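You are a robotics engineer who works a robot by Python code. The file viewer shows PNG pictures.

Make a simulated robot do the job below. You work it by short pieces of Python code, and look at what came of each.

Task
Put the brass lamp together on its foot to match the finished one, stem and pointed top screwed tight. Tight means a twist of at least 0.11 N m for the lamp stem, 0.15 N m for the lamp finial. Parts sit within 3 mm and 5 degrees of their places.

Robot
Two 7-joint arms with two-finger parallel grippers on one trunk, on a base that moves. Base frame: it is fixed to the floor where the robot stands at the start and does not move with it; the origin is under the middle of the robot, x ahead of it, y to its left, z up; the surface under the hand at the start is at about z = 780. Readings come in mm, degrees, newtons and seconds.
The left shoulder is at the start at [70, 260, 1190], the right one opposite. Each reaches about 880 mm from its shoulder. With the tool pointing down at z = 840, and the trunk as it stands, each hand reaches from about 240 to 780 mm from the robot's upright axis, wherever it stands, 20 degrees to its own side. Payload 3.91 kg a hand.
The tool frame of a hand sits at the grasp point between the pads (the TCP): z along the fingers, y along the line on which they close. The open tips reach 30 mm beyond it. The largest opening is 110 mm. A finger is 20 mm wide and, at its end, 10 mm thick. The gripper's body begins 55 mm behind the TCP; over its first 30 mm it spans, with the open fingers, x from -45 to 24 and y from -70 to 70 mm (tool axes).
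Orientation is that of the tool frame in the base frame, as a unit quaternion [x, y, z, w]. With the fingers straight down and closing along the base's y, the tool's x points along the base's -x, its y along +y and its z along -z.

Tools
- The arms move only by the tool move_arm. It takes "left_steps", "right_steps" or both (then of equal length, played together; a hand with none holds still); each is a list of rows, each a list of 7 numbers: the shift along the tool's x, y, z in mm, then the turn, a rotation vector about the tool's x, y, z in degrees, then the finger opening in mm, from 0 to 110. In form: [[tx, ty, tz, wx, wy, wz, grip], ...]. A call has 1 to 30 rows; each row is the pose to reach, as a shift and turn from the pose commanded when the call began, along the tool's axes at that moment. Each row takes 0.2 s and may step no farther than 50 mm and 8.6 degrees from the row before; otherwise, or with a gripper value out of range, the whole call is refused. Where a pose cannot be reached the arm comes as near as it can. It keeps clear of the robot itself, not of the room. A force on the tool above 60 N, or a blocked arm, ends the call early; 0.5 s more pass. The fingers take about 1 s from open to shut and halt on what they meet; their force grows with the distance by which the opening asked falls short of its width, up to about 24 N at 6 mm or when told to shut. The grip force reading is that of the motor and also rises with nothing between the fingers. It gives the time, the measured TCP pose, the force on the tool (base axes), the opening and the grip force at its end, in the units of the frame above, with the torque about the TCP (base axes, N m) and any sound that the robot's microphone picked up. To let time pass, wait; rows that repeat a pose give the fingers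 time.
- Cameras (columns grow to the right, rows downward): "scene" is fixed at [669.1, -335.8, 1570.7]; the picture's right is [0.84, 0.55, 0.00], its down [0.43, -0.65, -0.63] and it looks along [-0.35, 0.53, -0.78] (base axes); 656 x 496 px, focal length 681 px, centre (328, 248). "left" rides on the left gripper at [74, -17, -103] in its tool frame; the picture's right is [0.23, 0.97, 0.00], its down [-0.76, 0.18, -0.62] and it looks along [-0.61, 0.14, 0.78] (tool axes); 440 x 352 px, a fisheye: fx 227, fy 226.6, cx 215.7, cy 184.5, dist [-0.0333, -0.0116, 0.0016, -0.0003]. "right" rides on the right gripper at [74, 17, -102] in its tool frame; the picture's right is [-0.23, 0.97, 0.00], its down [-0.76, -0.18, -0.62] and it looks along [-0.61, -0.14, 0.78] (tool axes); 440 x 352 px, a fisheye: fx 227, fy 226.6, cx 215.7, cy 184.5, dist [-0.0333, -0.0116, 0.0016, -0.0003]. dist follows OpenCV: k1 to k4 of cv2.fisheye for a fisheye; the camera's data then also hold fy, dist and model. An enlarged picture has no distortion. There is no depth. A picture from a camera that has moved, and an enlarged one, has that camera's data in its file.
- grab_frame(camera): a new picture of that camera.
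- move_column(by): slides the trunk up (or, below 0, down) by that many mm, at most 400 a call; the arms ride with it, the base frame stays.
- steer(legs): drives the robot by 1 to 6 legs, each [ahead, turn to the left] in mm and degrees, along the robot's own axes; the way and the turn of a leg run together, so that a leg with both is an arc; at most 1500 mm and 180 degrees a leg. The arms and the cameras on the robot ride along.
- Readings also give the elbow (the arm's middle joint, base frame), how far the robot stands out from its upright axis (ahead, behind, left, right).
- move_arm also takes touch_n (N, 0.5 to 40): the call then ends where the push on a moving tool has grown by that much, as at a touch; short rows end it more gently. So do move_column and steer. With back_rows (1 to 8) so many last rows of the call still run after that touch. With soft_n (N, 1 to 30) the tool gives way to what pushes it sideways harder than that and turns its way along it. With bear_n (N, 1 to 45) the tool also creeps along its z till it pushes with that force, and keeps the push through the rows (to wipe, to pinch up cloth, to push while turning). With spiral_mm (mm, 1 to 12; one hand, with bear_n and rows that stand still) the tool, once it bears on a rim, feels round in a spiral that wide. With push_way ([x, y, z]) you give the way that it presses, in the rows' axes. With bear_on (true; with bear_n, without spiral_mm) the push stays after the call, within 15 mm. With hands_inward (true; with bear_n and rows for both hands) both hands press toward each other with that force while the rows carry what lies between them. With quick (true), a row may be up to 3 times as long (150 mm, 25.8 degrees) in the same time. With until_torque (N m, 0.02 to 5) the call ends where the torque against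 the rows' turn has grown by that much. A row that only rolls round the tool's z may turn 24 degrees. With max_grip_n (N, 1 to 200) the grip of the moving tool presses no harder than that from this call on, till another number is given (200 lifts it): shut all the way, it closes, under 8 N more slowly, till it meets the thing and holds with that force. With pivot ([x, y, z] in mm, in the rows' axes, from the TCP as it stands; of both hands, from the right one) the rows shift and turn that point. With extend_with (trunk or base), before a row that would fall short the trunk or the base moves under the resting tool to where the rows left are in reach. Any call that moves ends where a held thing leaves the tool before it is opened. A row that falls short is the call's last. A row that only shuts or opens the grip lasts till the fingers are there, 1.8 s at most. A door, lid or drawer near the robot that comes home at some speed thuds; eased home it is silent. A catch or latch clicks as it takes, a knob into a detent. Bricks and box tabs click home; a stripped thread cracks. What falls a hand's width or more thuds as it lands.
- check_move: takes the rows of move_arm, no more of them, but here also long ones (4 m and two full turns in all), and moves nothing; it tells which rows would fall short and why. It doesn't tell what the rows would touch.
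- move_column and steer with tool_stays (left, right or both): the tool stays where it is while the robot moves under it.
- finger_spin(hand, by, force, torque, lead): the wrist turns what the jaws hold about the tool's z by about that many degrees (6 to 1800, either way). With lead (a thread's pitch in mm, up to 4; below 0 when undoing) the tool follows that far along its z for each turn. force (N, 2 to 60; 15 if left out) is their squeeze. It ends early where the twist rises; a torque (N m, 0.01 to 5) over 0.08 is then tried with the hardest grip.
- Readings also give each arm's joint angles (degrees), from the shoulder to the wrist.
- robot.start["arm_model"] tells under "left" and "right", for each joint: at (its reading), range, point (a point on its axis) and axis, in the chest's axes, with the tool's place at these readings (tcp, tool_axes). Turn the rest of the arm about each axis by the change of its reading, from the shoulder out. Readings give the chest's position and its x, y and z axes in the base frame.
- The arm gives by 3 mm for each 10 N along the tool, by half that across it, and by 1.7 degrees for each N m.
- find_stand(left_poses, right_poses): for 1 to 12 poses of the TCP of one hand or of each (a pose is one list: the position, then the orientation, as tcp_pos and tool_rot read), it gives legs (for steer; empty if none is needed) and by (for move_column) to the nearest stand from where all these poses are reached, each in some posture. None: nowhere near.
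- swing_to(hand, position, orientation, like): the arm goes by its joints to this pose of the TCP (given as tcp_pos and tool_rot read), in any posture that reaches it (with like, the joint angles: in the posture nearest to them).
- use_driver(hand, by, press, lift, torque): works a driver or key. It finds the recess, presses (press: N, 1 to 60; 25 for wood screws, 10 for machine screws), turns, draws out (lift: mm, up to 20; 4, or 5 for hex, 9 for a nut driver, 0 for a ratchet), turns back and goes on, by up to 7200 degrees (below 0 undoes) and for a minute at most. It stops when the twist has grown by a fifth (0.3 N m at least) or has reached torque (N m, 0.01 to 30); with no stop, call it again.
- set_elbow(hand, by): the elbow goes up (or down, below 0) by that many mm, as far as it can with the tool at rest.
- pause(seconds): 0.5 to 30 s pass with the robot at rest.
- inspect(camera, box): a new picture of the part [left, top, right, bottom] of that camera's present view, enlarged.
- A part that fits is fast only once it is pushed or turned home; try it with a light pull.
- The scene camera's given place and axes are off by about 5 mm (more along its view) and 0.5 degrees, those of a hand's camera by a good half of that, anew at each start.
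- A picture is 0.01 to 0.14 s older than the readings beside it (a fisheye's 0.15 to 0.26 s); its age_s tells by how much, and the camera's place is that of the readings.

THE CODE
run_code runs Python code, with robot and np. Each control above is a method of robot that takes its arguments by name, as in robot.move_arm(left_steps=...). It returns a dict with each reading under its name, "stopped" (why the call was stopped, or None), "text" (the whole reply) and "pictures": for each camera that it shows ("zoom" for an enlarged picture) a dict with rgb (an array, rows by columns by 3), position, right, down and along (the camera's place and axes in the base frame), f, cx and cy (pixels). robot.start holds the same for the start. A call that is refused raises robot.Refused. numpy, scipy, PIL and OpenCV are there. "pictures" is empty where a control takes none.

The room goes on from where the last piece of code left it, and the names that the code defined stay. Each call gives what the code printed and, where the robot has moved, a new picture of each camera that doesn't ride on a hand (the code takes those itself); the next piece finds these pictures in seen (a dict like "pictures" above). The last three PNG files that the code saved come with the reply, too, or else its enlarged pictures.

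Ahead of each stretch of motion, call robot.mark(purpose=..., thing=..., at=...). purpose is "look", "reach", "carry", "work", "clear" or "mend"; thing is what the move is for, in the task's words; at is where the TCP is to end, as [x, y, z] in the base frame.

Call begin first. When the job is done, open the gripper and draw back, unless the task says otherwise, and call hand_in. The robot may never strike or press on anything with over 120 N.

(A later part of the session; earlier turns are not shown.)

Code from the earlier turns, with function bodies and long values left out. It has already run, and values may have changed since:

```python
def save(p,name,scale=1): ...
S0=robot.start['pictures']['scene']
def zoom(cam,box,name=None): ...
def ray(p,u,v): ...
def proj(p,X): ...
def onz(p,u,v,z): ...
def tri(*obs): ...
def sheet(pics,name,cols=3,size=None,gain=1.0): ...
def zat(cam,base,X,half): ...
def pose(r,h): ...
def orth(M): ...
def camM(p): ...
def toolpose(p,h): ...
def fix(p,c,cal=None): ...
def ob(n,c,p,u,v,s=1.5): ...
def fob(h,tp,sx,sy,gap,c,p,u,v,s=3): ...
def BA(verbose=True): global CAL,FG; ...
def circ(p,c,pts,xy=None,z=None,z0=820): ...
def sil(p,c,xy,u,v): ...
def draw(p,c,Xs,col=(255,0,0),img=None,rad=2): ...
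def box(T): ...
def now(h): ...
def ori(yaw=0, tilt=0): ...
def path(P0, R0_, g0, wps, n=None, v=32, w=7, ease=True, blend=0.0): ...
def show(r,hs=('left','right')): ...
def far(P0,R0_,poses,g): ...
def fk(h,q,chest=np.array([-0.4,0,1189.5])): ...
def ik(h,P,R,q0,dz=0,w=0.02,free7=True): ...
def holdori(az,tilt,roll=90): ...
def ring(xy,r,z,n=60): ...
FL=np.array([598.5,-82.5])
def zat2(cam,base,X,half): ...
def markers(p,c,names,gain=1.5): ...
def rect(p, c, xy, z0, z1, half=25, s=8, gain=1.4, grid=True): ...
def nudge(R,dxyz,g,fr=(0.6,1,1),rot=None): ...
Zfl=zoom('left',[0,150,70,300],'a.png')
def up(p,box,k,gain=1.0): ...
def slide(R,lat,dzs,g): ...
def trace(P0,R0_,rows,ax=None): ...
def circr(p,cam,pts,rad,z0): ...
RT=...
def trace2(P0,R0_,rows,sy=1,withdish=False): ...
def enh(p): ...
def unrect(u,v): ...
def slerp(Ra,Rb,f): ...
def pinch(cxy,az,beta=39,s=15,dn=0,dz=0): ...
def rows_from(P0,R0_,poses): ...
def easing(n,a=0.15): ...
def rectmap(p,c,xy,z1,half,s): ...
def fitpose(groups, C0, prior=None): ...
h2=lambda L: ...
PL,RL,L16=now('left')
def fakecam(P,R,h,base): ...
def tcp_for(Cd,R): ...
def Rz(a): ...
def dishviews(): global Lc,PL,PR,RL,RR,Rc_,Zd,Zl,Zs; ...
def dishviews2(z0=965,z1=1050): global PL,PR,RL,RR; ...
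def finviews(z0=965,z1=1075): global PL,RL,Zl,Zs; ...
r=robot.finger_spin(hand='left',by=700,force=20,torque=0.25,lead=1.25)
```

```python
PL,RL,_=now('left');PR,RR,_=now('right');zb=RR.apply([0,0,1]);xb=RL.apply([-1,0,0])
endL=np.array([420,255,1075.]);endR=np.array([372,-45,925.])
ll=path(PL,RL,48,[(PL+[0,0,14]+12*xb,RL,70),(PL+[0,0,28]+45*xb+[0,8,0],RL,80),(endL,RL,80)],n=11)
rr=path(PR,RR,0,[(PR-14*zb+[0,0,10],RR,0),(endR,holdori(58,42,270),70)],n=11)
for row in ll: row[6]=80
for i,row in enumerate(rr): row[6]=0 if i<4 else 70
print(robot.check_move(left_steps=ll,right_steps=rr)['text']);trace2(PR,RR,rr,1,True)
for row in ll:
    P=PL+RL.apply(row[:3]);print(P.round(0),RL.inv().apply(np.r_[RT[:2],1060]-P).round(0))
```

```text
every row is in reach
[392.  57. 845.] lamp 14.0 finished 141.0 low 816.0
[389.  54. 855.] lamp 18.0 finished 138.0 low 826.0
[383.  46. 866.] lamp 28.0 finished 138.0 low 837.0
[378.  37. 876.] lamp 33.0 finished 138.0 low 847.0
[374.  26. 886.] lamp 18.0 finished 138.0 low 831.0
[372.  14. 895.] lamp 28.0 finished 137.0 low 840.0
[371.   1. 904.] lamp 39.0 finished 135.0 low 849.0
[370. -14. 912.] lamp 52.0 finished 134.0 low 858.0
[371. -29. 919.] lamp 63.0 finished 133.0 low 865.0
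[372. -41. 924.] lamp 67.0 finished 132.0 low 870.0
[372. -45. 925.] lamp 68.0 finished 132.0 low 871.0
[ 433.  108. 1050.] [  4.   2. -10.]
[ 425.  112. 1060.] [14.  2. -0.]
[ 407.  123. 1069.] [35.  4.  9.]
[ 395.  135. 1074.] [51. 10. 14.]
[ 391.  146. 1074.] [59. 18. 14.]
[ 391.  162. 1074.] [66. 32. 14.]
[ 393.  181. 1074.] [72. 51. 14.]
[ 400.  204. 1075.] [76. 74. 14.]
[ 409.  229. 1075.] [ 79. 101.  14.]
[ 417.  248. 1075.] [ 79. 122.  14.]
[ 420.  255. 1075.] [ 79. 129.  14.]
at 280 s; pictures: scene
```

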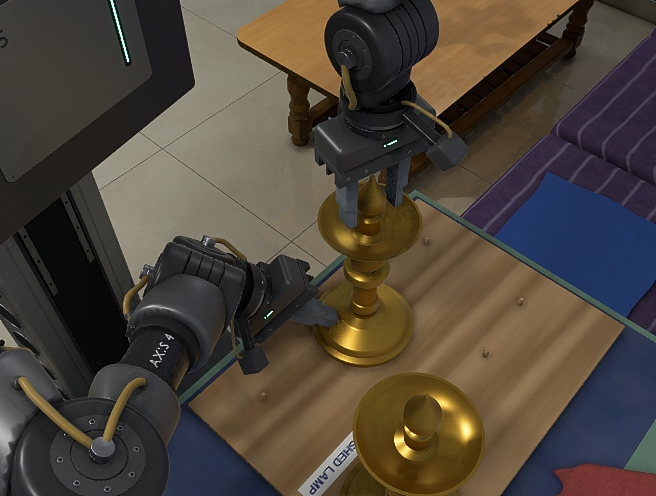

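```python
robot.mark(purpose='clear',thing='brass lamp',at=[float(x) for x in endL])
r=robot.move_arm(left_steps=ll,right_steps=rr);show(r)
PL,RL,Le=now('left');PR,RR,Re=now('right')
Za_=zat2('scene',S0,[436,104,930],150);Zr=zat2('right',Re,[436,104,900],75);Zr2=zat2('right',Re,[598.5,-82.5,900],75)
sheet([markers(Za_,'scene',[],1.3),{'rgb':np.clip(Re['rgb']*1.3,0,255).astype(np.uint8)}],'a.png',2)
sheet([rect(Zr,'right',RT[:2],770,1085,75,3,grid=False),rect(Re,'right',FL,770,1085,75,3,grid=False),rect(Zfl,'left',FL,770,1085,75,3,grid=False),rect(Za_,'scene',RT[:2],720,1085,75,3,grid=False)],'b.png',4)
Zt=zoom('scene',[355,165,390,192]);Zt2=zoom('scene',[410,385,445,412]);sheet([Zt,Zt2],'c.png',2,gain=1.5)
```

```text
t 283.6 stopped None
left {'tcp_pos': [420.9, 251.4, 1073.3], 'tool_rot': [0.976, -0.218, 0.002, -0.003], 'wrist_force': [0.6, 0.2, -0.2], 'moment': [-0.01, 0.01, -0.01], 'finger_gap': 79.9, 'gripper_force': 0.1, 'joint angles': [130.6, 37.4, -114.7, 128.2, -71.8, 25.3, -27.4], 'elbow': [318.3, 469.7, 1387.4]}
right {'tcp_pos': [375.0, -44.4, 919.0], 'tool_rot': [0.901, -0.257, 0.096, -0.337], 'wrist_force': [-0.8, 0.3, -0.3], 'moment': [-0.01, -0.04, -0.01], 'finger_gap': 69.7, 'gripper_force': 0.0, 'joint angles': [90.9, 24.0, -109.9, 142.4, -46.6, -47.2, 41.9], 'elbow': [426.0, -387.5, 1185.5]}
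["left joints allow a turn about the tool's z of: [140.0, -200.0]", "right joints allow a turn about the tool's z of: [140.0, -220.0]"] [0.1, 0.3, 1190.0]

right right of view = [ 0.99 -0.15] centre px 225 top z 1085
right right of view = [ 0.35 -0.94] centre px 225 top z 1085
left right of view = [-0.55 -0.83] centre px 225 top z 1085
scene right of view = [0.88 0.47] centre px 225 top z 1085
at 284 s; pictures: scene, a.png, b.png, c.png
```

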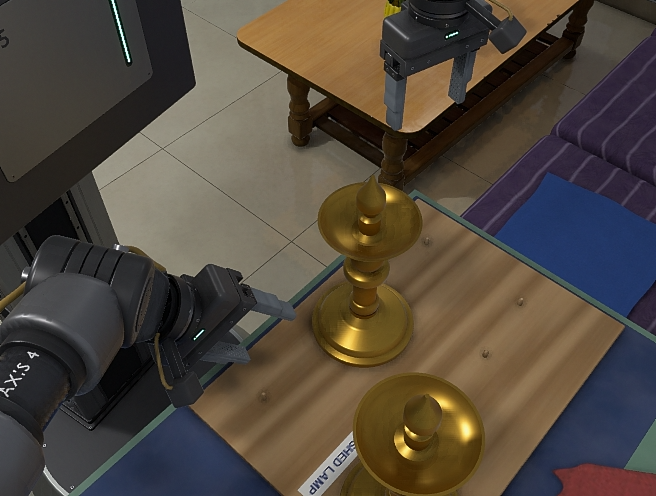

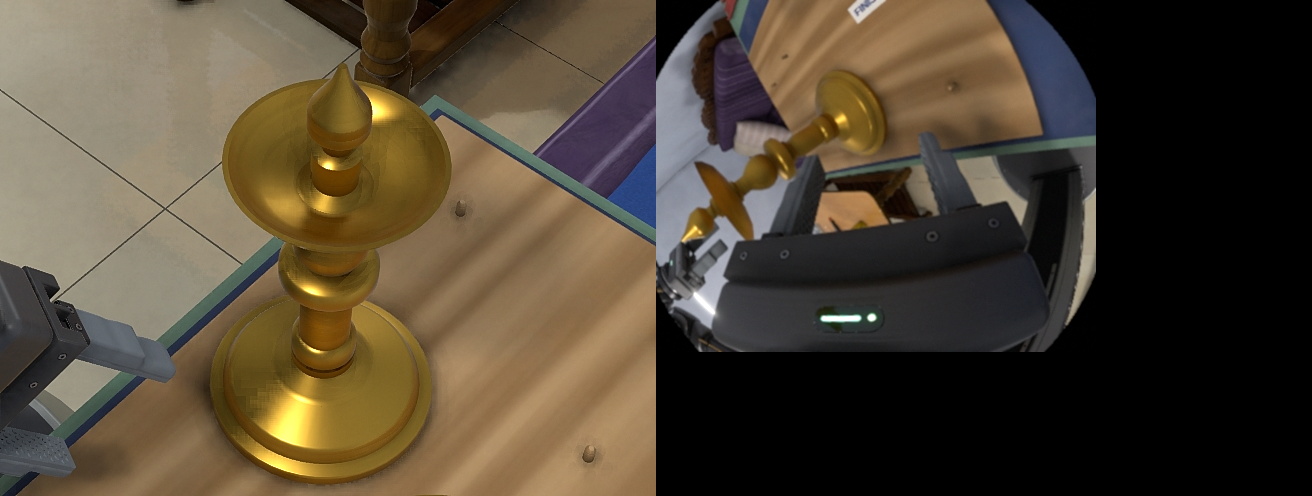

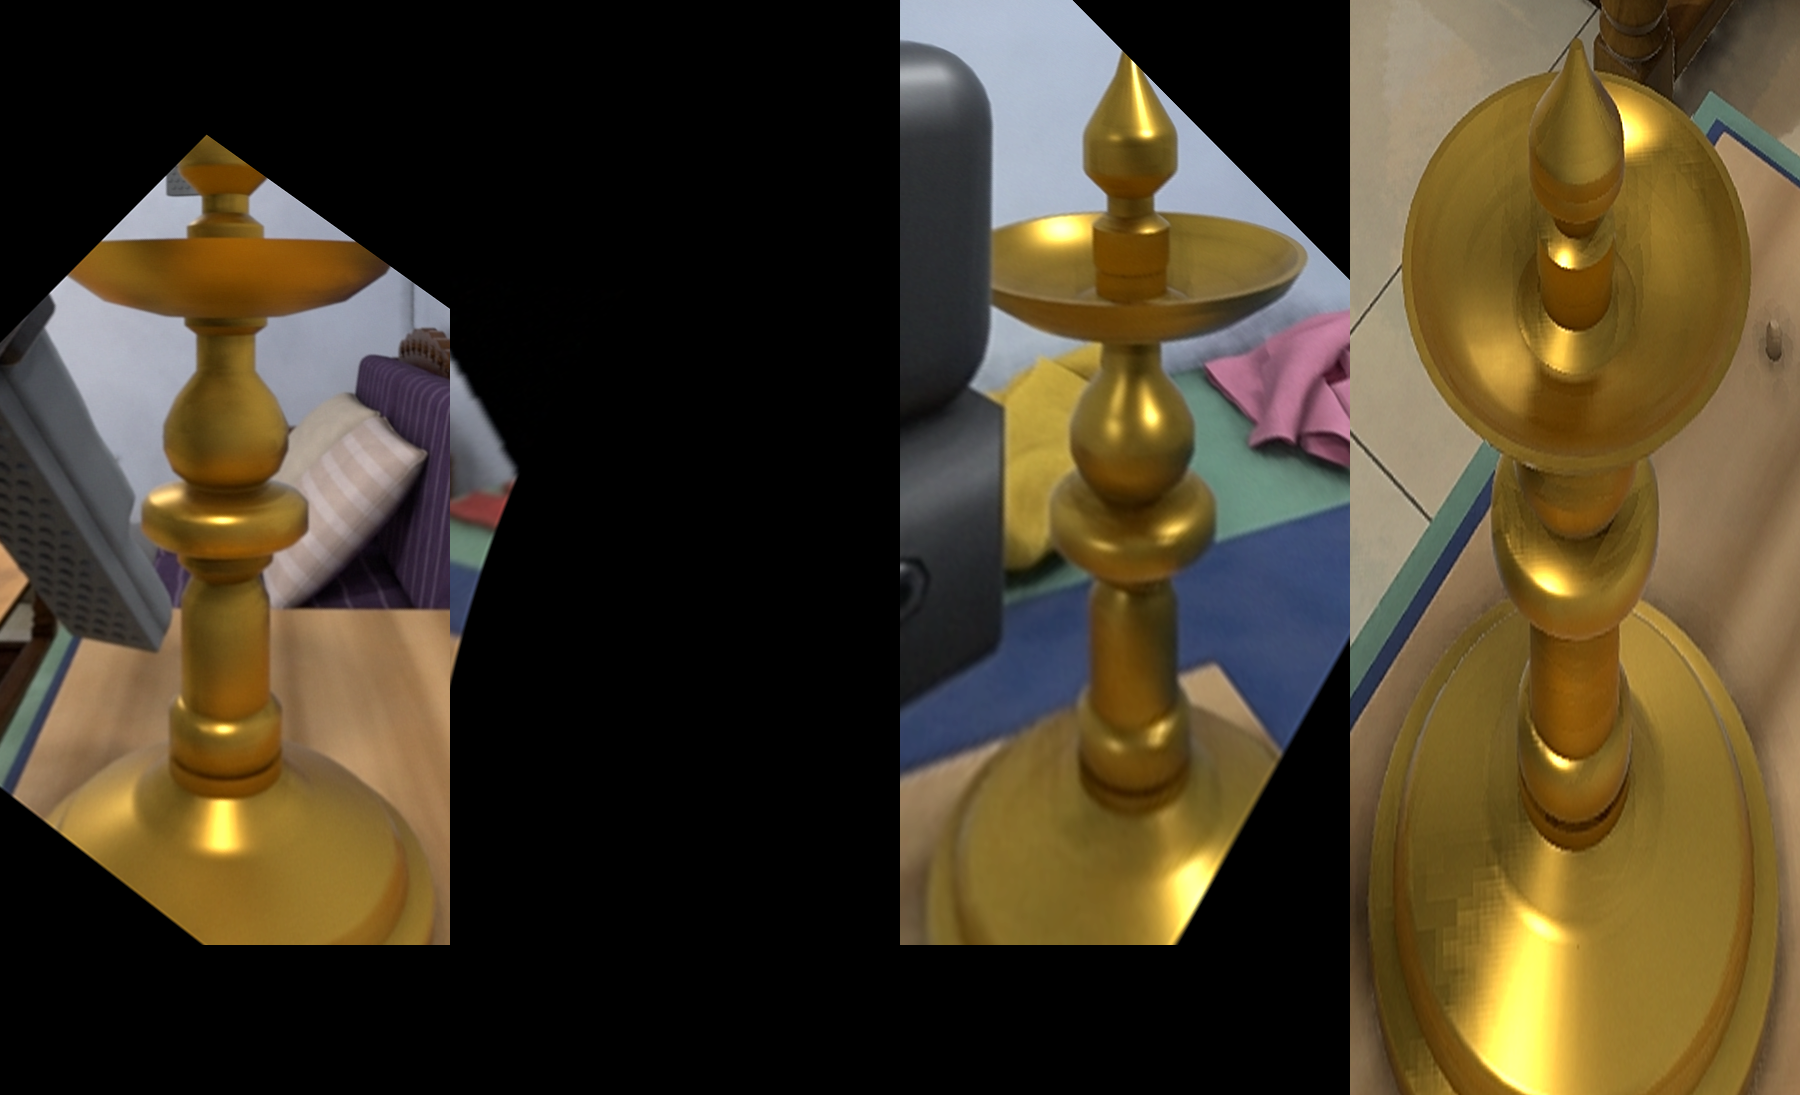

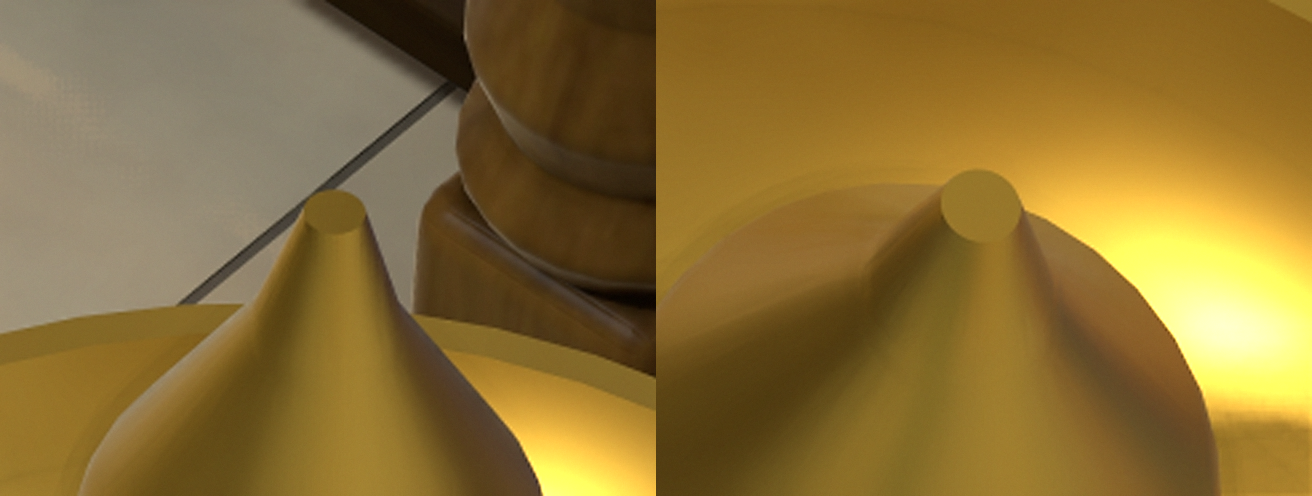

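Request:
hand_in()

```text
Handed in.
```

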